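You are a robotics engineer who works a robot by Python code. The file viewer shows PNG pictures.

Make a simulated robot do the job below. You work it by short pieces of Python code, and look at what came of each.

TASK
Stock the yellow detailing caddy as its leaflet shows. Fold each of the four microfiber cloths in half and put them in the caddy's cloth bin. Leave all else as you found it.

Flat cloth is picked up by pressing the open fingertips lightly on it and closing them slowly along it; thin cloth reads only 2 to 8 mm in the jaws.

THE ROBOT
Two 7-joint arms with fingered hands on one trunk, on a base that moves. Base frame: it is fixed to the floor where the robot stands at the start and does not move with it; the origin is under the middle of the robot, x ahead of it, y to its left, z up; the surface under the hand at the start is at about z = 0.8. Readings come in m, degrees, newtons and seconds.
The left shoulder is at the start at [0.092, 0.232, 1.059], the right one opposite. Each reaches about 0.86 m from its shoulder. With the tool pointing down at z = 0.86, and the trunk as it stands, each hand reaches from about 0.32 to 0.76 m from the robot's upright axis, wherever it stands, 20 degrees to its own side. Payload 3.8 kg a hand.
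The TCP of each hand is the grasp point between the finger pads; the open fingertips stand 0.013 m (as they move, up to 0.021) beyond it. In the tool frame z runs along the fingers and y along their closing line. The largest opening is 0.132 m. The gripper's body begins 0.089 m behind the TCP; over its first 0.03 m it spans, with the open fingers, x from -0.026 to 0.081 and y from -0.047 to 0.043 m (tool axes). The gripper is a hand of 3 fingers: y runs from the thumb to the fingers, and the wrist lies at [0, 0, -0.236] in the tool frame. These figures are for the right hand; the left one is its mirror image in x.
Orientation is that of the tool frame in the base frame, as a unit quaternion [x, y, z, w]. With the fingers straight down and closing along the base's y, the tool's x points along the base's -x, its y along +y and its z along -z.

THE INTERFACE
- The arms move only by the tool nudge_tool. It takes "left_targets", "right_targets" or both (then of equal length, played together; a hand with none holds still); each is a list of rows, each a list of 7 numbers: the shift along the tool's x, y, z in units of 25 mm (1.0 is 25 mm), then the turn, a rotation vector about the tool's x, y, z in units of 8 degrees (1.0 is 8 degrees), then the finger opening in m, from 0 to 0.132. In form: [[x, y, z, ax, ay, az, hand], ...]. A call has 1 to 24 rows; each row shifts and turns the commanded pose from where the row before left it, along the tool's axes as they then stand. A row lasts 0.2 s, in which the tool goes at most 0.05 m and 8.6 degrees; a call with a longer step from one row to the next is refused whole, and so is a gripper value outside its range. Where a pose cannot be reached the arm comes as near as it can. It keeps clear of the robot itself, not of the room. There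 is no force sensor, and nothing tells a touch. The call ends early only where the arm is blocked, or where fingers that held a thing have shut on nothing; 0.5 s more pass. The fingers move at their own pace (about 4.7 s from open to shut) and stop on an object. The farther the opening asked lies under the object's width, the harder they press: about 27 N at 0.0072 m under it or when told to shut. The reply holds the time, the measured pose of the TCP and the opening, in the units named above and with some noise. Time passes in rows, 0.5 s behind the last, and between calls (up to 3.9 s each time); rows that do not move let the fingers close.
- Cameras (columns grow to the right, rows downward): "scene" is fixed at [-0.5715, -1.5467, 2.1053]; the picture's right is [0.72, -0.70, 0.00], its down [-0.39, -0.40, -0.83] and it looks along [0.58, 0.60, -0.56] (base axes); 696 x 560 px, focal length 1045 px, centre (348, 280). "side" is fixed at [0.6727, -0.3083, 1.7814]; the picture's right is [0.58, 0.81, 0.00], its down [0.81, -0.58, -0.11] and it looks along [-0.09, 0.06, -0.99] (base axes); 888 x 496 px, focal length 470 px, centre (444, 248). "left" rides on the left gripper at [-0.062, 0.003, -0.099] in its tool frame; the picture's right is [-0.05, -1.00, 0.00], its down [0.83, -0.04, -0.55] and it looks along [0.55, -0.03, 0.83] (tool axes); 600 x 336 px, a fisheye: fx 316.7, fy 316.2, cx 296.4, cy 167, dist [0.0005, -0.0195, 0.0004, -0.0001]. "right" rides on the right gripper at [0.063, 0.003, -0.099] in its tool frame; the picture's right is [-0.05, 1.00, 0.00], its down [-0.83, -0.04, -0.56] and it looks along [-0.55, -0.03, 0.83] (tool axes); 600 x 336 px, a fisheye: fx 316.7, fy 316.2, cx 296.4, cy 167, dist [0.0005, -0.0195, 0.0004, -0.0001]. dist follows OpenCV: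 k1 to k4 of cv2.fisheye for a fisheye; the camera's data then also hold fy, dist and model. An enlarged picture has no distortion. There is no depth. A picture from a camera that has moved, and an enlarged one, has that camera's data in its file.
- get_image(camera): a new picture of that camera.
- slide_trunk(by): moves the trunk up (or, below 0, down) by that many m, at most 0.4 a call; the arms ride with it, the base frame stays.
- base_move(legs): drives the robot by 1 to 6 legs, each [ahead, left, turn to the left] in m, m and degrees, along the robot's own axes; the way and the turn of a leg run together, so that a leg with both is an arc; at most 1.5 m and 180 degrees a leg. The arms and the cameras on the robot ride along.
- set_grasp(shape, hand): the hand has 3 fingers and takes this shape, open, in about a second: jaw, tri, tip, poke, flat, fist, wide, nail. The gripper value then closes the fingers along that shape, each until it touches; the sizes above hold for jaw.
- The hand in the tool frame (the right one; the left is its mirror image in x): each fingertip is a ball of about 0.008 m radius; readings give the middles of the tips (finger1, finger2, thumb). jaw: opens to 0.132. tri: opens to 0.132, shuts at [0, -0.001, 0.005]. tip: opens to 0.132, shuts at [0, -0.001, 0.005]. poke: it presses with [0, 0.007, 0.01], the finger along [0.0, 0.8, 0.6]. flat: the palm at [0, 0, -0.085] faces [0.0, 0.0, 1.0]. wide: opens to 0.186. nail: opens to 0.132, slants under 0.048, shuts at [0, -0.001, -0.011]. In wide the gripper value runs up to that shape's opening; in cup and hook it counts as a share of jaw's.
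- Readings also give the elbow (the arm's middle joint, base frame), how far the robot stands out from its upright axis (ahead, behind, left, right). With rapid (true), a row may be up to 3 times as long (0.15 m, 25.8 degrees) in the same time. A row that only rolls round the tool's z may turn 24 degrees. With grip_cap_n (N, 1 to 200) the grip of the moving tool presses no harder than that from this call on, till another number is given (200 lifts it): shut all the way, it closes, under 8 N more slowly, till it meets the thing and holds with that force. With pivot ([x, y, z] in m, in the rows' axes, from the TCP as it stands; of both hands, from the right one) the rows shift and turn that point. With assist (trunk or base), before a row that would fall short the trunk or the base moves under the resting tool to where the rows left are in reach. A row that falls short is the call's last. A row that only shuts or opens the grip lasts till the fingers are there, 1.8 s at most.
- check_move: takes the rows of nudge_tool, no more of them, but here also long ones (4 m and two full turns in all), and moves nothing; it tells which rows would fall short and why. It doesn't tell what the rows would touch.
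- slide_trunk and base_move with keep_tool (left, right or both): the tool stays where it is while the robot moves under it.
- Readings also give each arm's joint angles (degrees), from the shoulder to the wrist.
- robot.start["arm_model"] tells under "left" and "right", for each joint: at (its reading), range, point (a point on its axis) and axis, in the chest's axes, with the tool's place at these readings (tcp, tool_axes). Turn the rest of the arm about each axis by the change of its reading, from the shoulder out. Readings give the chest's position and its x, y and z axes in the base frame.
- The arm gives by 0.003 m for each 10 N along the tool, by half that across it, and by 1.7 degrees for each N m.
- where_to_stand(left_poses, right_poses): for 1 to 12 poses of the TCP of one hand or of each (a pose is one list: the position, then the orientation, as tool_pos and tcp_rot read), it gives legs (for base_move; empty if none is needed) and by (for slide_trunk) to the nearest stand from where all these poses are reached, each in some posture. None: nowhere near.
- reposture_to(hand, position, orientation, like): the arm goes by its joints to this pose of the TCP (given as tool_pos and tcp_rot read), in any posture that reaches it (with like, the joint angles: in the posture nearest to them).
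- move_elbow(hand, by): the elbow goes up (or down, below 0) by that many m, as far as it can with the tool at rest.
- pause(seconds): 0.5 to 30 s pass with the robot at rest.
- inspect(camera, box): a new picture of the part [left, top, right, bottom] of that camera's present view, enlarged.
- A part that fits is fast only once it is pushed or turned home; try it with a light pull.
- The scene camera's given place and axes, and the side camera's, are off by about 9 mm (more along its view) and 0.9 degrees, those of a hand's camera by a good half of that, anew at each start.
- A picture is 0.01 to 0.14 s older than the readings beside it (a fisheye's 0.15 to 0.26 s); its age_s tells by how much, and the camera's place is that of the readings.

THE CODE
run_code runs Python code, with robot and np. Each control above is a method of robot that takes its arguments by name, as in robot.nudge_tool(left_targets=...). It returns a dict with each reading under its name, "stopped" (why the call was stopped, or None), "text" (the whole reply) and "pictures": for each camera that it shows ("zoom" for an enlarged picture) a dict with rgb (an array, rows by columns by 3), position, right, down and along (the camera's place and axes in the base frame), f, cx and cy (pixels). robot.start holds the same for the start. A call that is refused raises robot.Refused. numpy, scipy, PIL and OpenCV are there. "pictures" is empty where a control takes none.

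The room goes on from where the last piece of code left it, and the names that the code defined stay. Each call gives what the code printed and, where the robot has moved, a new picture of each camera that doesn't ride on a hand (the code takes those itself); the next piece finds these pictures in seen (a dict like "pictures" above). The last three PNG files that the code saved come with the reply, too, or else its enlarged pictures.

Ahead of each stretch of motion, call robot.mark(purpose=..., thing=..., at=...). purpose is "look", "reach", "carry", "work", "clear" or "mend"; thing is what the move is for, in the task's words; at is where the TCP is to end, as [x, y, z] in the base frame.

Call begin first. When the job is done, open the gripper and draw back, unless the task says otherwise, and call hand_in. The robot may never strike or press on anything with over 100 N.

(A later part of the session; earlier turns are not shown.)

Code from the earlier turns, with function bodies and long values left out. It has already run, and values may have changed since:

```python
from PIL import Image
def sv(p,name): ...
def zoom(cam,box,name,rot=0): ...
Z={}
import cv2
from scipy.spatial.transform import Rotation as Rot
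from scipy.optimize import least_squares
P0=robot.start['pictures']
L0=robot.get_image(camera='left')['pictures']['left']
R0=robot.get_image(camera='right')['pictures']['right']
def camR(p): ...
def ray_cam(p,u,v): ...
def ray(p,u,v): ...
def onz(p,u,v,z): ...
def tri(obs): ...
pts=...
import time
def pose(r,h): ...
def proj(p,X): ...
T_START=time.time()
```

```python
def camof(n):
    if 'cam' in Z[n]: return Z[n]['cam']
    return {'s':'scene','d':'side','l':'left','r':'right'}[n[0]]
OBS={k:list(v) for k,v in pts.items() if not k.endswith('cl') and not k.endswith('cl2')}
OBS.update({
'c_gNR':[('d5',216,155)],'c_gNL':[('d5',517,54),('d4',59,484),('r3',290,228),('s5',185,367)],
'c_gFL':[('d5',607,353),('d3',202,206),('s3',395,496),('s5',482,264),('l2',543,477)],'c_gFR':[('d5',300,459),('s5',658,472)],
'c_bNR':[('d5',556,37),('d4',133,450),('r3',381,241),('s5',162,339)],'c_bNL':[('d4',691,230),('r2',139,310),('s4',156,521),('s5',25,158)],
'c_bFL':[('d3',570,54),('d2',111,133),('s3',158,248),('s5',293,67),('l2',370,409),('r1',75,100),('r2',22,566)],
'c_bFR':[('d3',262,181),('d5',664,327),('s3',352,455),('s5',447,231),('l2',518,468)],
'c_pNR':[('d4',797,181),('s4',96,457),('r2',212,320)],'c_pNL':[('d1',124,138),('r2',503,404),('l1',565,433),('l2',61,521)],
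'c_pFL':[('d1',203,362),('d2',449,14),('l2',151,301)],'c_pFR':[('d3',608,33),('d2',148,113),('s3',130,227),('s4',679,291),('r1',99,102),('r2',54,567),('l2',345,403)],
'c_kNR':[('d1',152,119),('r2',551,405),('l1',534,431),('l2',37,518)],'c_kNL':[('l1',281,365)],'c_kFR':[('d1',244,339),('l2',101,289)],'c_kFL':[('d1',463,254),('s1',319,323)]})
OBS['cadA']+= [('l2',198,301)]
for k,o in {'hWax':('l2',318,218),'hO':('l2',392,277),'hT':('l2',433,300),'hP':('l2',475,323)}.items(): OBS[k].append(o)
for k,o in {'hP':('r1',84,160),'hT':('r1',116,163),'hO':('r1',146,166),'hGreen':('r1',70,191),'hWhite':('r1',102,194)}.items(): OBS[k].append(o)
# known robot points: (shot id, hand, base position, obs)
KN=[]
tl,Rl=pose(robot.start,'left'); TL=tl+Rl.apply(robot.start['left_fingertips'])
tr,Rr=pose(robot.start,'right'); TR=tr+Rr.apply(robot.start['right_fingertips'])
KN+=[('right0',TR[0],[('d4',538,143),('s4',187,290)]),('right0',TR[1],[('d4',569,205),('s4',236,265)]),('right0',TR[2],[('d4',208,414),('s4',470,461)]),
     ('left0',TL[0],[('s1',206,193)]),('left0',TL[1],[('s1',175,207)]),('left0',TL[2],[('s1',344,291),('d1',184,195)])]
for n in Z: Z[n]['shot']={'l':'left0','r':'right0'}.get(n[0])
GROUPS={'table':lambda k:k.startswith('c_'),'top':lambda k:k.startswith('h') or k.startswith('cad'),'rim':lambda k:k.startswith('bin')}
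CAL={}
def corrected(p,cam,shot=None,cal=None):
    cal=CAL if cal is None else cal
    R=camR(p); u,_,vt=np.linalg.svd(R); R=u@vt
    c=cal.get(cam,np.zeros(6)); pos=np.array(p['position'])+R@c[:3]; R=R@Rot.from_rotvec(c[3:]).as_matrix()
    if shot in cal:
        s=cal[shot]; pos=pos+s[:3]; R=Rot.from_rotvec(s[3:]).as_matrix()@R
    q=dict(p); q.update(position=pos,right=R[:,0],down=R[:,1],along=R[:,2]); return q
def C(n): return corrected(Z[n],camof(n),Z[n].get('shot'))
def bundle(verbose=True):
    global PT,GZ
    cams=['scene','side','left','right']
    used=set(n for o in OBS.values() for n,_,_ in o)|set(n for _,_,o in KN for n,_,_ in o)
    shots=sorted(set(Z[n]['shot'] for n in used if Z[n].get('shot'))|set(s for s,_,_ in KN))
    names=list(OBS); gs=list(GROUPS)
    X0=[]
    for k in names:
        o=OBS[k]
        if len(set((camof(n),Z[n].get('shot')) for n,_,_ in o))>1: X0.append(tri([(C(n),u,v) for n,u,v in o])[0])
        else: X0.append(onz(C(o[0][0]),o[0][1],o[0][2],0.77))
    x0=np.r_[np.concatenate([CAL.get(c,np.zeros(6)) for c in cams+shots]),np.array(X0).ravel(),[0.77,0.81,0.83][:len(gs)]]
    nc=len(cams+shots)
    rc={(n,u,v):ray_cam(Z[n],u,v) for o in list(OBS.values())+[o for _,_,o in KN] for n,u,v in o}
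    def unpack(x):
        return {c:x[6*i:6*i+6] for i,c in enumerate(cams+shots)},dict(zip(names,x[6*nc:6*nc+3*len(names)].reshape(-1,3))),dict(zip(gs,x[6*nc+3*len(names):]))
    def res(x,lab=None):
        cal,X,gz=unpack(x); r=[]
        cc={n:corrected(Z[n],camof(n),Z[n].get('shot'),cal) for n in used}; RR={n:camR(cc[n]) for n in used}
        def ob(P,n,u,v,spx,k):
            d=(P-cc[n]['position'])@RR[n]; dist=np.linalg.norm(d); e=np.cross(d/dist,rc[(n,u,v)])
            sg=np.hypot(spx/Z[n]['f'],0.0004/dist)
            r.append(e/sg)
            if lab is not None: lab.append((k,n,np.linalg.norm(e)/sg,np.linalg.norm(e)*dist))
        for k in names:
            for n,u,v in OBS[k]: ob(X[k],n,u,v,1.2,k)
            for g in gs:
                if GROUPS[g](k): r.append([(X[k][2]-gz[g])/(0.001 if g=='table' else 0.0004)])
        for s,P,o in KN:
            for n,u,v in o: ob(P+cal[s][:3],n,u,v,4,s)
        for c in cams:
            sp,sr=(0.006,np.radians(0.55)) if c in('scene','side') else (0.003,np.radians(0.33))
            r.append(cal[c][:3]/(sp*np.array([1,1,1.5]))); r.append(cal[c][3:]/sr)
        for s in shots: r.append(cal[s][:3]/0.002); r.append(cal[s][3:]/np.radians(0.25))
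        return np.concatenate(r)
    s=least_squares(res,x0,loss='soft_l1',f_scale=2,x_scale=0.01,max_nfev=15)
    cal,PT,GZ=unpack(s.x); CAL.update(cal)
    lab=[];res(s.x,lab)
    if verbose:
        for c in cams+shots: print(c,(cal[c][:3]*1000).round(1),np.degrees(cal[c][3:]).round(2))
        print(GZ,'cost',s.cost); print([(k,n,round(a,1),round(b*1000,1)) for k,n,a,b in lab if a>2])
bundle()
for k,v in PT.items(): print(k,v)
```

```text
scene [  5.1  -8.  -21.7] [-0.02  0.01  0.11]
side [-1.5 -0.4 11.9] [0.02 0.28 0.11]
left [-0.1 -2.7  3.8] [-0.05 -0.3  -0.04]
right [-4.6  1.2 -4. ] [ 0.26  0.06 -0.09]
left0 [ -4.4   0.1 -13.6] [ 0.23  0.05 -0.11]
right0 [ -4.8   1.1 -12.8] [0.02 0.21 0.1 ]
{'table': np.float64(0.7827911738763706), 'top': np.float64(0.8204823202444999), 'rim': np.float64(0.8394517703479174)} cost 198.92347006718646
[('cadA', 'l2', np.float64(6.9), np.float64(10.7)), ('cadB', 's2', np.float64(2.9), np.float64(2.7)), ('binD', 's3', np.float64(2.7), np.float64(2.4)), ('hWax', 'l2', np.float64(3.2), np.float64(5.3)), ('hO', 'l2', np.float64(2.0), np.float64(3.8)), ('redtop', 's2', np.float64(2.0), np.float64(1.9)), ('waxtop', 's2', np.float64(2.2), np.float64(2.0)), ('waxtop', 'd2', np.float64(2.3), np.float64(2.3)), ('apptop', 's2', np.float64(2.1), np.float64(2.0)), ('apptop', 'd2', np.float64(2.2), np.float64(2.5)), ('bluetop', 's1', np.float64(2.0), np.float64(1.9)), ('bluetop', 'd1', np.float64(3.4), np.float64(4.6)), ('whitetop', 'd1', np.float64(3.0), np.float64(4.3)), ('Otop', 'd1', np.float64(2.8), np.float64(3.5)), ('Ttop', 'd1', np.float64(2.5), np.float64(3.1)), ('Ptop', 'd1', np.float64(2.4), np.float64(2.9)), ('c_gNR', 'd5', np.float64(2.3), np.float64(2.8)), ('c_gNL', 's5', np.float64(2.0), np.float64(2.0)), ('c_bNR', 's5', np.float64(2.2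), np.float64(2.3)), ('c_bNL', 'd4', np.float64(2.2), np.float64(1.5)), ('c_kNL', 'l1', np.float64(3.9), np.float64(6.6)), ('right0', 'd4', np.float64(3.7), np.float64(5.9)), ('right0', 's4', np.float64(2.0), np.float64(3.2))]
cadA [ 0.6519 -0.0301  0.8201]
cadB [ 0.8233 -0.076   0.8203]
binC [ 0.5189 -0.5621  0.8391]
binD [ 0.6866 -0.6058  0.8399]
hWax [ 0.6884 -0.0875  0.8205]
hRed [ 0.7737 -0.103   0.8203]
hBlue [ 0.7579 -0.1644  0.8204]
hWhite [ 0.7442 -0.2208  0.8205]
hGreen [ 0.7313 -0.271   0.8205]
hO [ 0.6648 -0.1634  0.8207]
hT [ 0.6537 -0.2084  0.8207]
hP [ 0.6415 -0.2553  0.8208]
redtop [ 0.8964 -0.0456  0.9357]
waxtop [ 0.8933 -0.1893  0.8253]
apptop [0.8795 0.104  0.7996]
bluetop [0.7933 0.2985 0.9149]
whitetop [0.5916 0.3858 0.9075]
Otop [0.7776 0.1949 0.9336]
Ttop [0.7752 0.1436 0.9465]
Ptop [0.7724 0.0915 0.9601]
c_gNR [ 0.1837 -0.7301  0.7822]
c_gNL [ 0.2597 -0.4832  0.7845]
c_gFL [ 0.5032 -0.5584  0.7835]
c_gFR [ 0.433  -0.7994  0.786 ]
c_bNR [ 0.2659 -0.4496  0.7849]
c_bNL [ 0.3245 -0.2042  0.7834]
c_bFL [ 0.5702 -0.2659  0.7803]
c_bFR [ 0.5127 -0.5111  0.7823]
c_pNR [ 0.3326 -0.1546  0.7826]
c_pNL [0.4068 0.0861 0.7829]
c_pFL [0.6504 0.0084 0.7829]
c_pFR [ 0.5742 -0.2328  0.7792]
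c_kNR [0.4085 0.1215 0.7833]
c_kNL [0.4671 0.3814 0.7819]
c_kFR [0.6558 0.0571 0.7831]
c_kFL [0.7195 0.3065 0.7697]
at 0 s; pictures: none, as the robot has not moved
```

```python
import inspect as _i
_ls=least_squares
def least_squares(f,x0,**k):
    s=_ls(f,x0,method='lm',x_scale='jac')
    return s
CAL.clear()
t=time.time();bundle();print(time.time()-t)
for k,v in PT.items(): print(k,v)
```

```text
scene [ -1.1   0.1 -10. ] [ 0.69  0.23 -0.22]
side [-2.  -1.6 10.5] [-0.12  0.38 -0.21]
left [ 5.5 -2.1  4. ] [-0.   -0.18  0.11]
right [-4.2  2.1 -5.3] [-0.16  0.01 -0.21]
left0 [-0.7 -1.2  0.1] [ 0.05  0.   -0.11]
right0 [1.4 1.4 0.1] [-0.07 -0.09  0.11]
{'table': np.float64(0.8019660392736823), 'top': np.float64(0.844886364199579), 'rim': np.float64(0.856364644471122)} cost 58.986151399027186
[('cadA', 'd2', np.float64(2.3), np.float64(2.3)), ('cadA', 'l2', np.float64(6.6), np.float64(9.9)), ('hWax', 'l2', np.float64(2.5), np.float64(4.0)), ('right0', 'd4', np.float64(2.1), np.float64(3.2))]
3.2803092002868652
cadA [ 0.6531 -0.0347  0.8444]
cadB [ 0.8223 -0.0802  0.8449]
binC [ 0.5252 -0.5579  0.8565]
binD [ 0.6917 -0.6004  0.8563]
hWax [ 0.6898 -0.0918  0.845 ]
hRed [ 0.7737 -0.1067  0.8449]
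hBlue [ 0.7584 -0.167   0.8449]
hWhite [ 0.7451 -0.2223  0.8449]
hGreen [ 0.7326 -0.2717  0.8449]
hO [ 0.6666 -0.1663  0.845 ]
hT [ 0.6558 -0.2105  0.8449]
hP [ 0.6441 -0.2565  0.845 ]
redtop [ 0.8886 -0.0549  0.9676]
waxtop [ 0.8899 -0.1924  0.8541]
apptop [0.8707 0.0884 0.8376]
bluetop [0.7824 0.2731 0.9527]
whitetop [0.5881 0.3641 0.9389]
Otop [0.7693 0.1755 0.9679]
Ttop [0.7679 0.1268 0.9792]
Ptop [0.7661 0.0773 0.9912]
c_gNR [ 0.2004 -0.7209  0.802 ]
c_gNL [ 0.2696 -0.4816  0.8019]
c_gFL [ 0.5098 -0.5545  0.802 ]
c_gFR [ 0.4414 -0.7926  0.8023]
c_bNR [ 0.2756 -0.4484  0.8024]
c_bNL [ 0.3321 -0.2063  0.8025]
c_bFL [ 0.5748 -0.2665  0.8016]
c_bFR [ 0.5191 -0.5078  0.8011]
c_pNR [ 0.34   -0.1577  0.802 ]
c_pNL [0.4132 0.0778 0.8019]
c_pFL [0.6519 0.0028 0.8023]
c_pFR [ 0.5785 -0.2341  0.8012]
c_kNR [0.4147 0.1127 0.8022]
c_kNL [0.4772 0.3563 0.802 ]
c_kFR [0.6575 0.0502 0.8023]
c_kFL [0.7161 0.2894 0.8018]
at 0 s; pictures: none, as the robot has not moved
```

```python
OBS['cadA'][-1]=('l2',218,288)
bundle()
Z['d6']=zoom('side',[436,222,584,330],'a.png')
Z['d7']=zoom('side',[440,255,588,338],'a.png')
Z['d8']=zoom('side',[440,215,588,298],'a.png')
def rect(p,z,x0,x1,y0,y1,res=0.00025):
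    # top view: rows -> -x, cols -> -y
    xs=np.arange(x1,x0,-res); ys=np.arange(y1,y0,-res)
    Xg,Yg=np.meshgrid(xs,ys,indexing='ij')
    uv=proj(p,np.c_[Xg.ravel(),Yg.ravel(),np.full(Xg.size,z)]).reshape(len(xs),len(ys),2).astype(np.float32)
    return cv2.remap(p['rgb'],uv[...,0],uv[...,1],cv2.INTER_LINEAR)
from scipy.ndimage import map_coordinates,gaussian_filter
def fit_circle(p,c,r0,z=None,dr=0.004,chan=None,sign=1,n=90,arc=None):
    z=c[2] if z is None else z
    img=p['rgb'].astype(float); g=img.sum(2) if chan is None else img@np.array(chan,float)
    g=gaussian_filter(g,0.8); c=np.array(c[:2],float); r=r0
    for it in range(3):
        a=np.linspace(0,2*np.pi,n,endpoint=False) if arc is None else np.radians(np.linspace(*arc,n))
        rs=np.linspace(r-dr,r+dr,41)
        P=np.stack([c[0]+np.outer(np.cos(a),rs),c[1]+np.outer(np.sin(a),rs),np.full((n,41),z)],-1)
        uv=proj(p,P.reshape(-1,3)); I=map_coordinates(g,[uv[:,1],uv[:,0]],order=1,mode='nearest').reshape(n,41)
        D=np.gradient(I,axis=1)*sign if sign else np.abs(np.gradient(I,axis=1)); j=D.argmax(1); w=D.max(1)
        Q=P[np.arange(n),j,:2]; ok=w>0.25*np.median(w)
        s=_ls(lambda x:(np.linalg.norm(Q[ok]-x[:2],axis=1)-x[2])*1000,np.r_[c,r],loss='cauchy',f_scale=0.3)
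        c=s.x[:2]; r=s.x[2]; dr=max(dr*0.6,0.0015)
    return np.r_[c,z],r,np.median(np.abs(s.fun))
HR={'hWax':0.031,'hRed':0.029,'hBlue':0.026,'hWhite':0.023,'hGreen':0.02,'hO':0.0085,'hT':0.01,'hP':0.0115}
for k,r0 in HR.items():
    for n in ['d6','s2']:
        c,r,e=fit_circle(C(n),PT[k],r0,GZ['top']); print(k,n,c,round(2*r*1000,1),round(e,2))
Image.fromarray(rect(C('d6'),GZ['top'],0.6,0.84,-0.32,-0.02,0.0004)).save('a.png')
Z['s6']=zoom('scene',[310,190,426,296],'b.png')
Z['s7']=zoom('scene',[205,160,321,270],'c.png')
```

```text
scene [ -2.7   0.9 -10. ] [ 0.71  0.28 -0.24]
side [-2.6 -0.7 10.5] [-0.08  0.39 -0.2 ]
left [ 2.8 -0.9  6.8] [0.09 0.1  0.14]
right [-4.3  2.  -5.4] [-0.19  0.02 -0.21]
left0 [-0.6 -0.8 -0. ] [-0.09 -0.06 -0.03]
right0 [1.4 1.1 0.3] [-0.06 -0.1   0.11]
{'table': np.float64(0.8022889383979098), 'top': np.float64(0.8456862309155978), 'rim': np.float64(0.8568253086513878)} cost 25.20727616429156
[]
hWax d6 [ 0.6891 -0.0922  0.8457] 59.9 0.14
hWax s2 [ 0.6895 -0.0917  0.8457] 60.0 0.19
hRed d6 [ 0.7736 -0.1072  0.8457] 56.0 0.08
hRed s2 [ 0.7736 -0.107   0.8457] 56.0 0.17
hBlue d6 [ 0.7584 -0.168   0.8457] 50.1 0.09
hBlue s2 [ 0.7585 -0.1677  0.8457] 50.1 0.19
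hWhite d6 [ 0.7447 -0.223   0.8457] 44.2 0.08
hWhite s2 [ 0.7449 -0.2226  0.8457] 44.2 0.16
hGreen d6 [ 0.7324 -0.2723  0.8457] 38.3 0.07
hGreen s2 [ 0.7325 -0.2718  0.8457] 38.3 0.13
hO d6 [ 0.6664 -0.1664  0.8457] 16.5 0.07
hO s2 [ 0.6669 -0.1659  0.8457] 16.6 0.14
hT d6 [ 0.6553 -0.2109  0.8457] 19.4 0.08
hT s2 [ 0.6559 -0.2103  0.8457] 19.6 0.12
hP d6 [ 0.6437 -0.2572  0.8457] 22.4 0.08
hP s2 [ 0.6443 -0.2565  0.8457] 22.5 0.15
at 0 s; pictures: a.png, b.png, c.png
```

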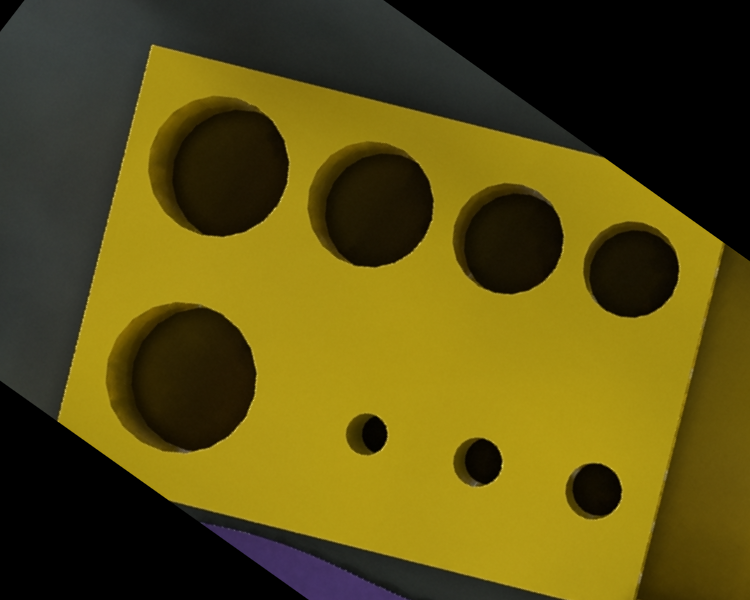

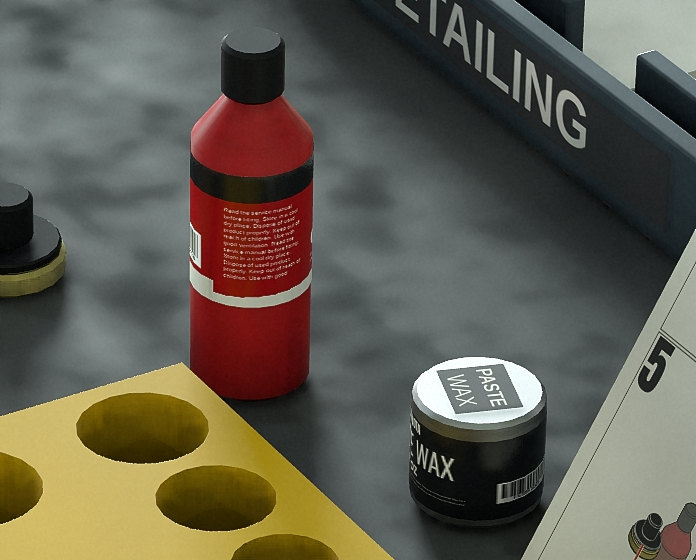

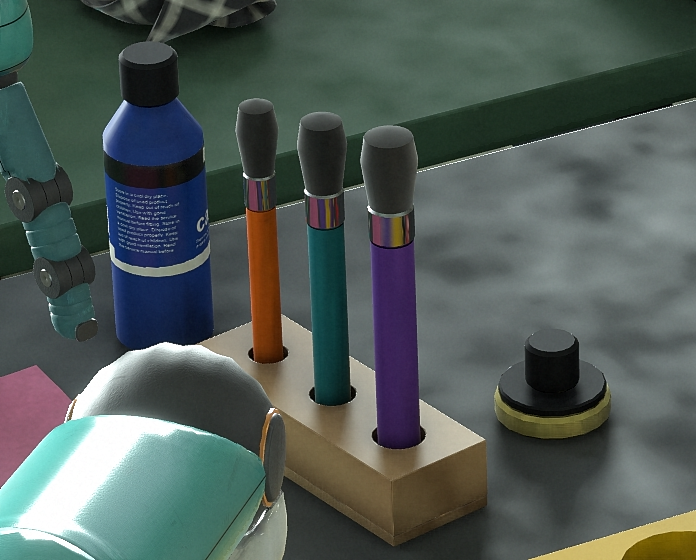

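```python
Z['d9']=zoom('side',[630,35,778,135],'a.png')
Z['d10']=zoom('side',[595,140,755,250],'a.png')
Z['d11']=zoom('side',[530,240,690,380],'a.png')
Z['s8']=zoom('scene',[105,165,221,260],'a.png')
def sil_pts(p,base,axis,r,ss,dr):
    # edge rays on both sides of a cylinder
    img=p.setdefault('_sm',None)
    if img is None: img=p['_sm']=gaussian_filter(p['rgb'].astype(float),(0.8,0.8,0))
    out=[]
    for s in ss:
        c=base+axis*s; w=c-p['position']; w=w-axis*(w@axis); D=np.linalg.norm(w); w/=D; t=np.cross(axis,w)
        for sg in (-1,1):
            rs=np.linspace(r-dr,r+dr,61); nrm=sg*t*np.sqrt(max(1-(r/D)**2,0))-w*r/D
            P=c+np.outer(rs,nrm); uv=proj(p,P)
            if uv.min()<2 or uv[:,0].max()>img.shape[1]-3 or uv[:,1].max()>img.shape[0]-3: continue
            I=np.stack([map_coordinates(img[...,k],[uv[:,1],uv[:,0]],order=1) for k in range(3)],-1)
            g=np.linalg.norm(np.gradient(I,axis=0),axis=1); j=g.argmax()
            if 0<j<60:
                m=g>0.6*g[j]; lo=j; hi=j
                while lo>0 and m[lo-1]: lo-=1
                while hi<60 and m[hi+1]: hi+=1
                jj=(np.arange(lo,hi+1)*g[lo:hi+1]).sum()/g[lo:hi+1].sum()
                Pj=c+nrm*(r-dr+jj*2*dr/60); d=Pj-p['position']
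                out.append((p['position'],d/np.linalg.norm(d),sg,proj(p,Pj)[0]))
    return out
def fit_cyl(ps,base,r,s0,s1,axis=(0,0,1),tilt=False,fixr=False,dr=0.004,n=25,draw=None,prior=0.01):
    base=np.array(base,float); axis=np.array(axis,float); axis/=np.linalg.norm(axis); b0=base.copy(); a0=axis.copy(); r0=r
    for it in range(4):
        E=[sil_pts(p,base,axis,r,np.linspace(*( (s0[i],s1[i]) if np.ndim(s0) else (s0,s1)),n),dr) for i,p in enumerate(ps)]
        A=sum(E,[]); O=np.array([e[0] for e in A]); Dd=np.array([e[1] for e in A]); S=np.array([e[2] for e in A])
        def f(x):
            b=np.r_[x[:2],base[2]]; a=np.r_[x[3:5],1.] if tilt else axis; a=a/np.linalg.norm(a)
            nn=np.cross(a,Dd); nn/=np.linalg.norm(nn,axis=1)[:,None]
            dist=((O-b)*nn).sum(1)*S
            return np.r_[(dist-(r0 if fixr else x[2]))*1000,(x[:2]-b0[:2])/prior*0.3,(x[3:5]-a0[:2]/a0[2])*3,(x[2]-r0)*10]
        s=_ls(f,np.r_[base[:2],r,axis[:2]/axis[2]],loss='cauchy',f_scale=0.3,x_scale=0.001)
        base=np.r_[s.x[:2],base[2]]
        if not fixr: r=s.x[2]
        if tilt: axis=np.r_[s.x[3:5],1.]; axis/=np.linalg.norm(axis)
        dr=max(dr*0.6,0.0012)
    if draw is not None:
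        for im,e in zip(draw,E):
            for q in e: cv2.circle(im,tuple(int(round(a)) for a in q[3]),1,(255,255,0),-1)
    return base,r,axis,float(np.median(np.abs(s.fun[:-5])))
def ring(im,p,c,r,col=(0,255,255),axis=(0,0,1)):
    a=np.linspace(0,2*np.pi,48); axis=np.array(axis,float); e1=np.cross(axis,[1,0,0.]); e1/=np.linalg.norm(e1); e2=np.cross(axis,e1)
    uv=proj(p,np.array(c)+r*(np.outer(np.cos(a),e1)+np.outer(np.sin(a),e2)))
    if np.abs(uv).max()<1e4: cv2.polylines(im,[np.round(uv*8).astype(np.int32)],True,col,1,cv2.LINE_AA,3)
ZT=0.800
cs={n:C(n) for n in ['d9','d10','d11','s6','s7','s8']}; ims={n:Z[n]['rgb'].copy() for n in cs}
g0=onz(C('s1'),215,307,ZT); print(g0)
OBJ={}
for k,(xy,r,s0,s1,ns,top) in {'red':(PT['redtop'],0.026,0.03,0.115,['s6','d11'],PT['redtop'][2]),'blue':(PT['bluetop'],0.023,0.03,0.105,['s7','d10'],PT['bluetop'][2]),
   'white':(PT['whitetop'],0.02,0.01,0.09,['s8','d9'],PT['whitetop'][2]),'green':(g0,0.017,0.01,0.075,['s8','d9'],0.925),
   'wax':(PT['waxtop'],0.028,0.005,0.05,['s6','d11'],PT['waxtop'][2]),'app':(PT['apptop'],0.011,0.018,0.036,['s7','d11'],PT['apptop'][2]),
   'O':(PT['Otop'],0.0063,0.045,0.11,['s7','d10'],PT['Otop'][2]),'T':(PT['Ttop'],0.008,0.045,0.115,['s7','d10'],PT['Ttop'][2]),'P':(PT['Ptop'],0.0095,0.045,0.125,['s7','d10'],PT['Ptop'][2])}.items():
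    b,r,a,e=fit_cyl([cs[n] for n in ns],[xy[0],xy[1],ZT],r,s0,s1,draw=[ims[n] for n in ns],dr=0.006 if k=='green' else 0.003)
    OBJ[k]=dict(xy=b[:2],r=r,top=top); print(k,b,round(r*2000,1),round(e,2),xy)
    for n in ns:
        ring(ims[n],cs[n],b,r); ring(ims[n],cs[n],[b[0],b[1],top],0.012 if k in('red','blue','white','green') else r)
Image.fromarray(np.hstack([ims['s8'],ims['s7'],ims['s6']])).save('a.png')
Image.fromarray(np.vstack([ims['d9'],ims['d10'],ims['d11']])).save('b.png')
```

```text
[0.6807 0.3572 0.8   ]
red [ 0.8873 -0.0563  0.8   ] 53.4 0.27 [ 0.8884 -0.0558  0.9684]
blue [0.782  0.2729 0.8   ] 47.7 0.36 [0.7824 0.2722 0.9533]
white [0.5877 0.3636 0.8   ] 42.1 0.13 [0.5884 0.3634 0.9393]
green [0.6743 0.348  0.8   ] 35.2 0.31 [0.6807 0.3572 0.8   ]
wax [ 0.8902 -0.1936  0.8   ] 57.9 0.16 [ 0.8897 -0.1932  0.8549]
app [0.8694 0.0865 0.8   ] 25.4 0.1 [0.8707 0.0874 0.8384]
O [0.769  0.1754 0.8   ] 13.7 0.13 [0.7693 0.1747 0.9685]
T [0.7667 0.1248 0.8   ] 16.0 0.11 [0.7679 0.126  0.9798]
P [0.7651 0.0759 0.8   ] 19.5 0.12 [0.7662 0.0765 0.9918]
at 0 s; pictures: b.png
```

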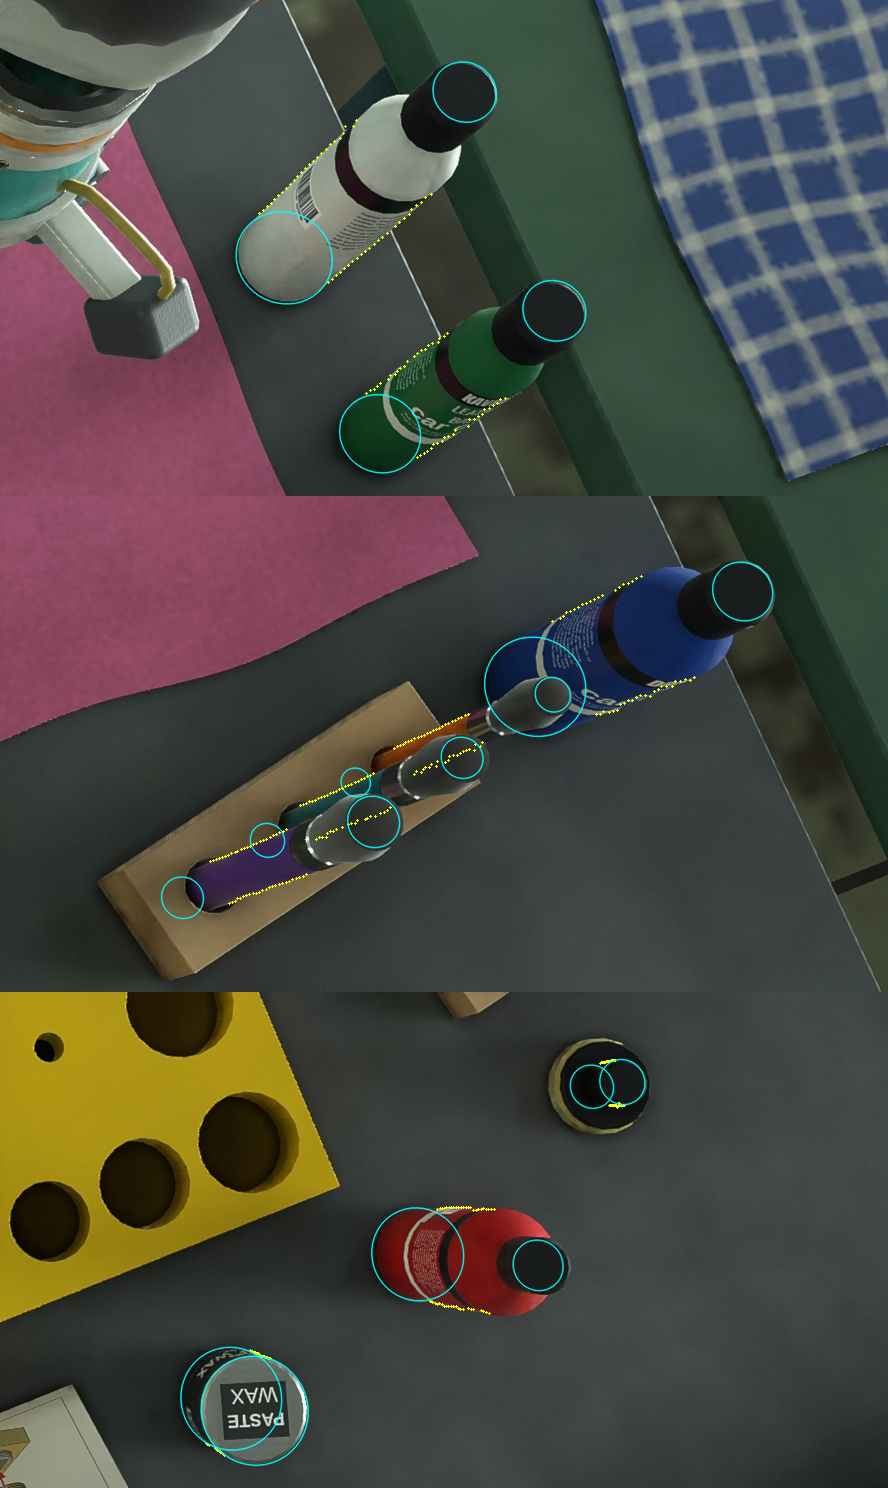

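```python
Z['s0']=dict(P0['scene']);Z['d0']=dict(P0['side'])
ang=np.arctan2(*(PT['cadA']-PT['binC'])[:2][::-1])-np.pi/2; print('heading',np.degrees(ang))
U=np.array([np.cos(ang),np.sin(ang),0]);V=np.array([-np.sin(ang),np.cos(ang),0]);W=np.array([0,0,1.])
def uv_(p): p=np.r_[p,0][:3]; return np.array([p@U,p@V,p[2]])
def xy_(u,v,z): return u*U+v*V+z*W
for nm,o in {'leafBL':[('s0',396,305),('d0',505,351)],'leafTL':[('s0',461,186),('d0',569,470)],'leafBR':[('s0',513,411),('d0',309,429)]}.items():
    X,e=tri([(C(n),u,v) for n,u,v in o]); print(nm,X,uv_(X),e)
for uvp in [(102,239),(676,38)]: print('table corner',uv_(onz(C('d0'),*uvp,0.8)))
for k in PT: print(k,uv_(PT[k]))
for k in OBJ: print(k,uv_(OBJ[k]['xy']))
Z['s9']=zoom('scene',[0,330,260,560],'a.png')
Z['d12']=zoom('side',[220,0,520,160],'b.png')
Z['s10']=zoom('scene',[120,90,260,240],'c.png')
dn=[0,1,0,0]
print(robot.where_to_stand(left_poses=[[0.89,-0.193,0.85,0,1,0,0],[0.887,-0.056,1.02,0,1,0,0],[0.588,0.364,0.93,0,1,0,0],[0.644,-0.257,1.0,0,1,0,0]])['text'])
```

```text
heading -13.870591254395901
leafBL [ 0.8304 -0.2634  0.8034] [ 0.8693 -0.0566  0.8034] [0.0005, 0.0005]
leafTL [ 0.9794 -0.3008  1.0599] [ 1.023  -0.0573  1.0599] [0.0006, 0.0006]
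leafBR [ 0.7276 -0.6698  0.8071] [ 0.8669 -0.4759  0.8071] [0.0006, 0.0006]
table corner [ 0.3512 -0.7471  0.8   ]
table corner [0.3848 0.5494 0.8   ]
cadA [0.6437 0.1205 0.8455]
cadB [0.8176 0.1185 0.8457]
binC [ 0.6437 -0.416   0.8569]
binD [ 0.8154 -0.4174  0.8567]
hWax [0.6917 0.0759 0.8457]
hRed [0.7768 0.0812 0.8457]
hBlue [0.7764 0.019  0.8457]
hWhite [ 0.7767 -0.0379  0.8457]
hGreen [ 0.7764 -0.0888  0.8457]
hO [ 0.687  -0.0021  0.8457]
hT [ 0.6872 -0.0476  0.8457]
hP [ 0.6868 -0.0951  0.8457]
redtop [0.8759 0.1588 0.9684]
waxtop [0.9101 0.0258 0.8549]
apptop [0.8243 0.2936 0.8384]
bluetop [0.6944 0.4518 0.9533]
whitetop [0.4841 0.4938 0.9393]
Otop [0.705  0.354  0.9685]
Ttop [0.7153 0.3064 0.9798]
Ptop [0.7255 0.2579 0.9918]
c_gNR [ 0.3674 -0.652   0.8023]
c_gNL [ 0.3773 -0.4032  0.8023]
c_gFL [ 0.6279 -0.4164  0.8024]
c_gFR [ 0.6185 -0.6638  0.8026]
c_bNR [ 0.3752 -0.3696  0.8028]
c_bNL [ 0.372  -0.1211  0.8029]
c_bFL [ 0.6221 -0.1213  0.802 ]
c_bFR [ 0.6258 -0.3689  0.8016]
c_pNR [ 0.3681 -0.072   0.8024]
c_pNL [0.3824 0.1746 0.8022]
c_pFL [0.6319 0.1589 0.8022]
c_pFR [ 0.618  -0.089   0.8016]
c_kNR [0.3756 0.2086 0.8025]
c_kNL [0.3776 0.457  0.8023]
c_kFR [0.6255 0.2065 0.8024]
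c_kFL [0.6263 0.4521 0.8022]
red [0.8749 0.1581 0.    ]
blue [0.6938 0.4524 0.    ]
white [0.4834 0.4939 0.    ]
green [0.5712 0.4995 0.    ]
wax [0.9106 0.0254 0.    ]
app [0.8234 0.2924 0.    ]
O [0.7045 0.3547 0.    ]
T [0.7144 0.305  0.    ]
P [0.7246 0.2571 0.    ]
legs: [[0.225, 0.0, 0.0], [0.0, 0.0, -60.0]]
by: 0.0
at 0 s; pictures: scene, side, a.png, b.png, c.png
```

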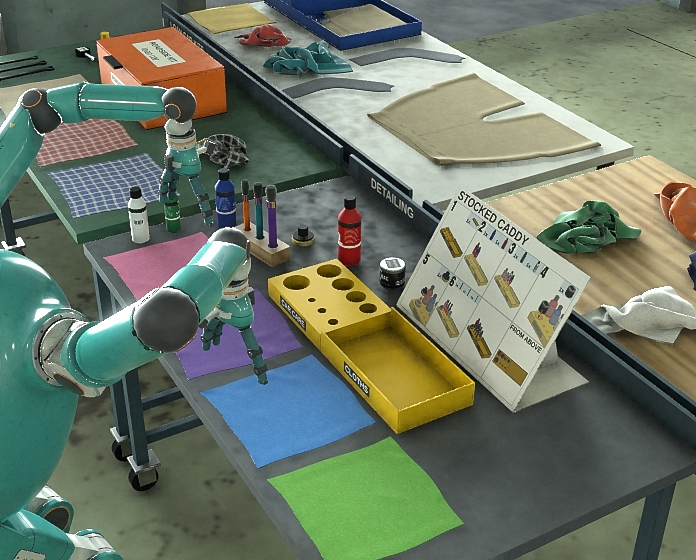

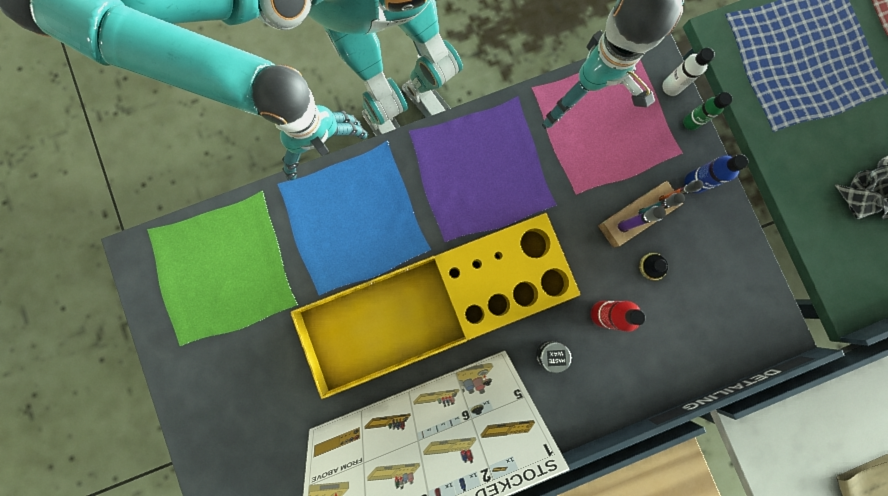

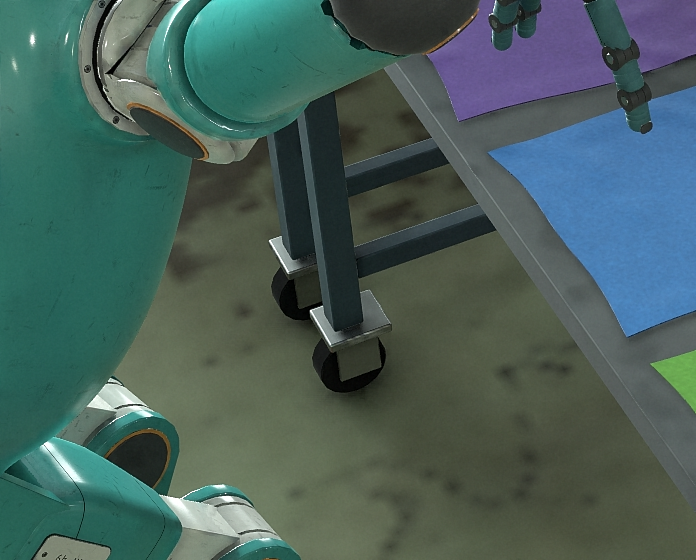

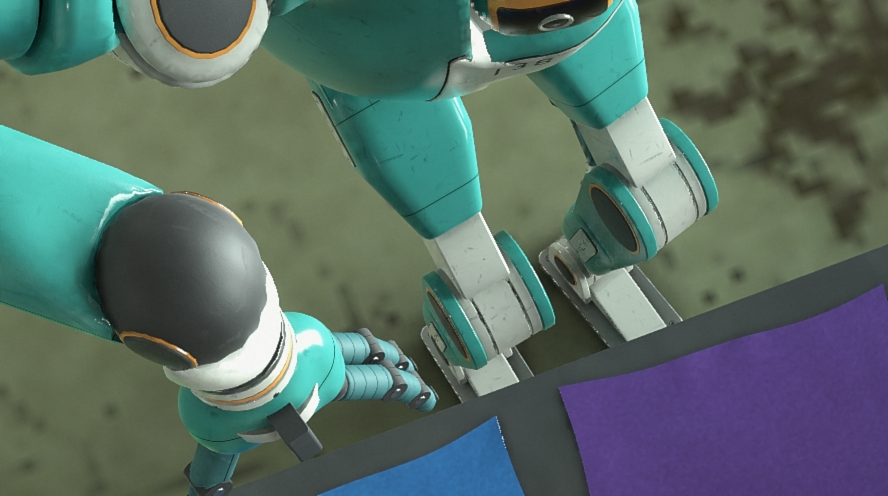

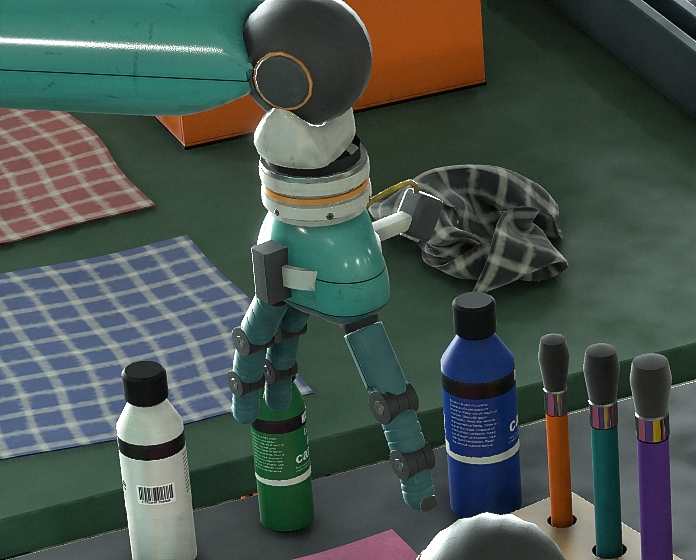

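```python
AM=robot.start['arm_model']
def fk(h,q,full=False):
    m=AM[h]; R=np.eye(3); t=np.zeros(3); ax=[];pt=[]
    for i in range(7):
        a=np.array(m['axis'][i]); a=a/np.linalg.norm(a); p=np.array(m['point'][i])
        ax.append(R@a); pt.append(R@p+t)
        Ri=cv2.Rodrigues(a*np.radians(q[i]-m['at'][i]))[0]
        t=R@(p-Ri@p)+t; R=R@Ri
    P=R@np.array(m['tcp'])+t; Q=R@np.array(m['tool_axes']).T
    return (P,Q,np.array(ax),np.array(pt)) if full else (P,Q)
CH0=(np.array(robot.start['chest position']),np.array(robot.start['chest axes']).T)
def chest_at(u,v,hd):
    Rz=Rot.from_euler('z',hd,degrees=True).as_matrix()
    return xy_(u,v,0)+Rz@CH0[0],Rz@CH0[1]
def ik(h,ch,P,Rm,q0,it=60):
    Pc=ch[1].T@(P-ch[0]); Rc=ch[1].T@Rm; q=np.array(q0,float); rg=np.array(AM[h]['range']); mid=rg.mean(1); hw=(rg[:,1]-rg[:,0])/2
    for i in range(it):
        p,Q,ax,pt=fk(h,q,True); e=np.r_[Pc-p,0.3*cv2.Rodrigues(Rc@Q.T)[0].ravel()]
        J=np.vstack([np.cross(ax,p-pt).T,0.3*ax.T]); Ji=J.T@np.linalg.inv(J@J.T+1e-4*np.eye(6))
        g=-((q-mid)/hw)**5*0.15
        dq=Ji@e+(np.eye(7)-np.linalg.pinv(J)@J)@g*(i<it-8); dq*=min(1,0.3/np.abs(dq).max()) if np.abs(dq).max()>0 else 1
        q=np.clip(q+np.degrees(dq),rg[:,0],rg[:,1])
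    return q,np.linalg.norm(e),(hw-np.abs(q-mid)).min(),ch[0]+ch[1]@pt[3]
def Rdown(psi,tilt=(0,0,0)):
    # psi: heading of tool y in the table frame (deg); tilt: rotvec (deg) in table axes u,v,w
    y=np.cos(np.radians(psi))*U+np.sin(np.radians(psi))*V; z=-W
    R=Rot.from_matrix(np.array([np.cross(y,z),y,z]).T)
    return Rot.from_rotvec(np.radians(tilt[0]*U+tilt[1]*V+tilt[2]*W))*R
poses=[('red',.875,.158,.955,0),('redup',.8,.1,1.03,0),('hRed',.777,.081,.96,0),('blue',.694,.452,.94,0),('blueup',.6,.3,1.06,0),('white',.483,.494,.925,0),('green',.571,.5,.91,0),('hG',.776,-.089,.915,0),('wax',.91,.025,.85,-60),('waxup',.85,.15,.95,-60),('hWax',.692,.076,.86,-60),('app',.823,.292,.83,-60),('O',.705,.355,.915,12),('Oup',.69,0.1,1.03,0),('hP',.687,-.095,.93,0)]
for st in [(0.2,0.0,-45),(0.2,0.05,-35),(0.18,0.0,-40)]:
    ch=chest_at(*st); q=AM['left']['at']; print(st)
    for n,u,v,z,ps in poses:
        q,e,m,el=ik('left',ch,xy_(u,v,z),Rdown(ps).as_matrix(),q); print('  ',n,q.round(0),round(e,4),round(m),uv_(el).round(2))
# side block of the hand
for o in [[('s10',269,247),('d4',0,0)]][:0]: pass
p=C('s10'); im=Z['s10']['rgb'].copy()
for x in [0.04,0.05,0.06]:
    for z in [-0.09,-0.13]:
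        a=proj(p,tl+Rl.apply([[x,-0.01,z],[x,0.01,z]])); cv2.line(im,tuple(a[0].astype(int)),tuple(a[1].astype(int)),(255,255,0),1)
p=C('d4'); im2=Z['d4']['rgb'].copy()
for x in [-0.04,-0.05,-0.06]:
    for z in [-0.09,-0.13]:
        a=proj(p,tr+Rr.apply([[x,-0.01,z],[x,0.01,z]])); cv2.line(im2,tuple(a[0].astype(int)),tuple(a[1].astype(int)),(255,255,0) if z>-0.1 else (255,0,0),1)
Image.fromarray(im).save('a.png');Image.fromarray(im2).save('b.png')
print(tri([(C('s10'),474,299),(C('d10'),743,95)]), onz(C('d9'),555,311,0.925))
```

```text
(0.2, 0.0, -45)
   red [ 119.  101.  -77.   86.  104. -100.   45.] 0.0 15 [0.65 0.34 1.13]
   redup [ 130.   99.  -73.   97.  110. -110.   63.] 0.0 5 [0.65 0.33 1.15]
   hRed [119. 101. -71. 109. 109. -99.  69.] 0.0 16 [0.65 0.34 1.14]
   blue [103. 147. -85. 102. 113. -89.   5.] 0.0462 0 [0.42 0.45 1.17]
   blueup [ 117.  147.  -52.  123.  130. -115.   44.] 0.0281 0 [0.42 0.46 1.15]
   white [ 140.  147.  -75.  142.  106. -115.    2.] 0.3875 0 [0.44 0.47 1.08]
   green [ 85. 147. -98. 119. 123. -70. -17.] 0.2346 0 [0.43 0.43 1.21]
   hG [123.  73. -78.  97. 104. -93.  83.] 0.0 22 [0.71 0.2  1.13]
   wax [111.  79. -78.  76.  99. -88.  -7.] 0.0 27 [0.71 0.25 1.09]
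   waxup [113. 103. -71.  93. 105. -99. -10.] 0.0 16 [0.64 0.36 1.13]
   hWax [101. 106. -66. 133. 103. -83.  24.] 0.0 11 [0.63 0.37 1.13]
   app [ 87. 122. -77. 100. 110. -71. -30.] 0.0 25 [0.56 0.41 1.15]
   O [102. 147. -81. 116. 113. -84.  36.] 0.0035 0 [0.42 0.45 1.17]
   Oup [ 114.  106.  -48.  119.  122. -111.   81.] 0.0 4 [0.62 0.37 1.15]
   hP [127.  73. -78. 113. 108. -92.  99.] 0.0 23 [0.71 0.2  1.15]
(0.2, 0.05, -35)
   red [127.  77. -84.  76. 105. -98.  48.] 0.0 17 [0.66 0.36 1.14]
   redup [ 138.   75.  -83.   86.  111. -104.   64.] 0.0 11 [0.65 0.34 1.18]
   hRed [130.  76. -81.  97. 108. -96.  71.] 0.0 19 [0.66 0.35 1.15]
   blue [100. 136. -72. 109. 114. -89.  21.] 0.0 11 [0.41 0.53 1.17]
   blueup [  91.  133.  -28.  123.  136. -105.   54.] 0.0 10 [0.42 0.52 1.2 ]
   white [ 128.  147.  -82.  139.  108. -108.   11.] 0.205 0 [0.34 0.55 1.1 ]
   green [109. 147. -86. 125. 110. -87.  10.] 0.0975 0 [0.34 0.54 1.15]
   hG [128.  48. -81.  76. 104. -93.  78.] 0.0 22 [0.68 0.2  1.13]
   wax [118.  52. -80.  55.  97. -90. -10.] 0.0 25 [0.7  0.23 1.08]
   waxup [126.  79. -82.  83. 105. -97.  -6.] 0.0 18 [0.65 0.37 1.14]
   hWax [118.  79. -79. 121. 101. -85.  29.] 0.0 23 [0.66 0.37 1.12]
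   app [ 99. 100. -74.  97. 101. -81. -17.] 0.0 34 [0.59 0.47 1.11]
   O [ 95. 127. -64. 118. 113. -85.  51.] 0.0 20 [0.46 0.52 1.17]
   Oup [ 137.   82.  -74.  110.  118. -104.   84.] 0.0 11 [0.63 0.38 1.18]
   hP [132.  50. -81.  93. 107. -91.  94.] 0.0 24 [0.68 0.2  1.15]
(0.18, 0.0, -40)
   red [124.  89. -82.  76. 103. -99.  41.] 0.0 16 [0.64 0.33 1.14]
   redup [ 135.   89.  -81.   88.  109. -108.   58.] 0.0 7 [0.63 0.32 1.17]
   hRed [125.  91. -78. 101. 108. -98.  65.] 0.0 17 [0.63 0.34 1.14]
   blue [100. 142. -80.  98. 114. -88.   8.] 0.0 5 [0.4  0.46 1.17]
   blueup [ 104.  143.  -47.  119.  130. -109.   41.] 0.0 4 [0.38 0.46 1.18]
   white [110. 147. -88. 132. 109. -93.  -6.] 0.2835 0 [0.36 0.48 1.15]
   green [ 89. 147. -91. 115. 120. -73.  -8.] 0.1449 0 [0.37 0.45 1.2 ]
   hG [125.  64. -80.  87. 103. -93.  77.] 0.0 22 [0.68 0.19 1.13]
   wax [114.  67. -79.  62.  98. -90. -13.] 0.0 25 [0.69 0.22 1.08]
   waxup [121.  92. -79.  84. 104. -99. -13.] 0.0 16 [0.63 0.34 1.13]
   hWax [110.  96. -74. 125. 102. -85.  21.] 0.0 19 [0.62 0.36 1.12]
   app [ 91. 110. -73.  93. 106. -77. -29.] 0.0 37 [0.56 0.42 1.12]
   O [ 97. 136. -74. 111. 114. -83.  38.] 0.0 11 [0.43 0.46 1.18]
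   Oup [ 129.   97.  -66.  113.  118. -109.   77.] 0.0 6 [0.6  0.36 1.16]
   hP [129.  66. -80. 104. 108. -92.  93.] 0.0 23 [0.68 0.2  1.15]
(array([0.7821, 0.2717, 0.9551]), [0.0002, 0.0002]) [0.6747 0.3482 0.925 ]
at 0 s; pictures: a.png, b.png
```

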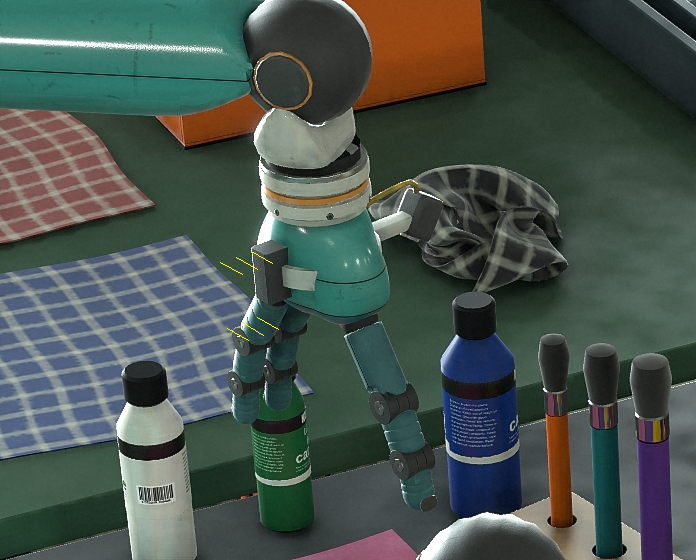

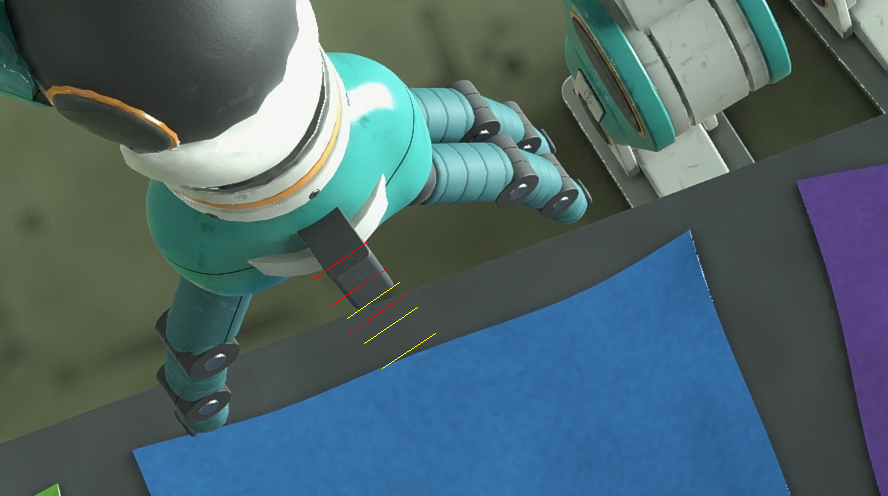

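```python
poses=[('red',.875,.158,.955,0),('redup',.8,.1,1.02,0),('blue',.694,.452,.94,0),('blueup',.62,.4,1.0,0),('white',.483,.494,.925,0),('whiteup',.5,.45,0.99,0),('green',.571,.5,.91,0),('hG',.776,-.089,.915,0),('hGup',.776,-.089,1.0,0),('wax',.91,.025,.85,-60),('hWax',.692,.076,.86,-60),('hP',.687,-.095,.93,0),('hPup',.687,-.095,1.0,0)]
out=[]
for u0 in [0.19,0.23]:
  for v0 in [0.05,0.1,0.15,0.2]:
    for hd in [-14,-22,-30,-38]:
        ch=chest_at(u0,v0,hd); q=AM['left']['at']; rs=[]
        for n,u,v,z,ps in poses:
            q,e,m,el=ik('left',ch,xy_(u,v,z),Rdown(ps).as_matrix(),q,35); rs.append((m-1000*e,n))
        rs.sort(); out.append((round(rs[0][0]),u0,v0,hd,[(round(a),b) for a,b in rs[:4]]))
out.sort(reverse=True)
for o in out[:10]: print(o)
print(time.time()-T_START)
```

```text
(-22, 0.19, 0.05, -14, [(-22, 'wax'), (-8, 'hGup'), (9, 'hG'), (9, 'white')])
(-34, 0.19, 0.15, -22, [(-34, 'wax'), (-34, 'hGup'), (-30, 'hG'), (-18, 'white')])
(-39, 0.23, 0.15, -14, [(-39, 'white'), (-37, 'hGup'), (-35, 'wax'), (-34, 'hG')])
(-44, 0.19, 0.15, -30, [(-44, 'white'), (-15, 'hGup'), (-7, 'wax'), (1, 'whiteup')])
(-47, 0.23, 0.1, -22, [(-47, 'white'), (2, 'whiteup'), (7, 'green'), (9, 'wax')])
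(-48, 0.23, 0.15, -22, [(-48, 'white'), (-21, 'hGup'), (-9, 'whiteup'), (-8, 'wax')])
(-63, 0.19, 0.2, -30, [(-63, 'white'), (-34, 'hGup'), (-30, 'hG'), (-20, 'wax')])
(-74, 0.23, 0.15, -30, [(-74, 'white'), (-22, 'whiteup'), (-16, 'green'), (11, 'hGup')])
(-75, 0.23, 0.2, -14, [(-75, 'hGup'), (-68, 'white'), (-63, 'wax'), (-49, 'hG')])
(-82, 0.23, 0.05, -22, [(-82, 'white'), (-13, 'whiteup'), (4, 'green'), (14, 'blueup')])
407.5757722854614
at 0 s; pictures: none, as the robot has not moved
```

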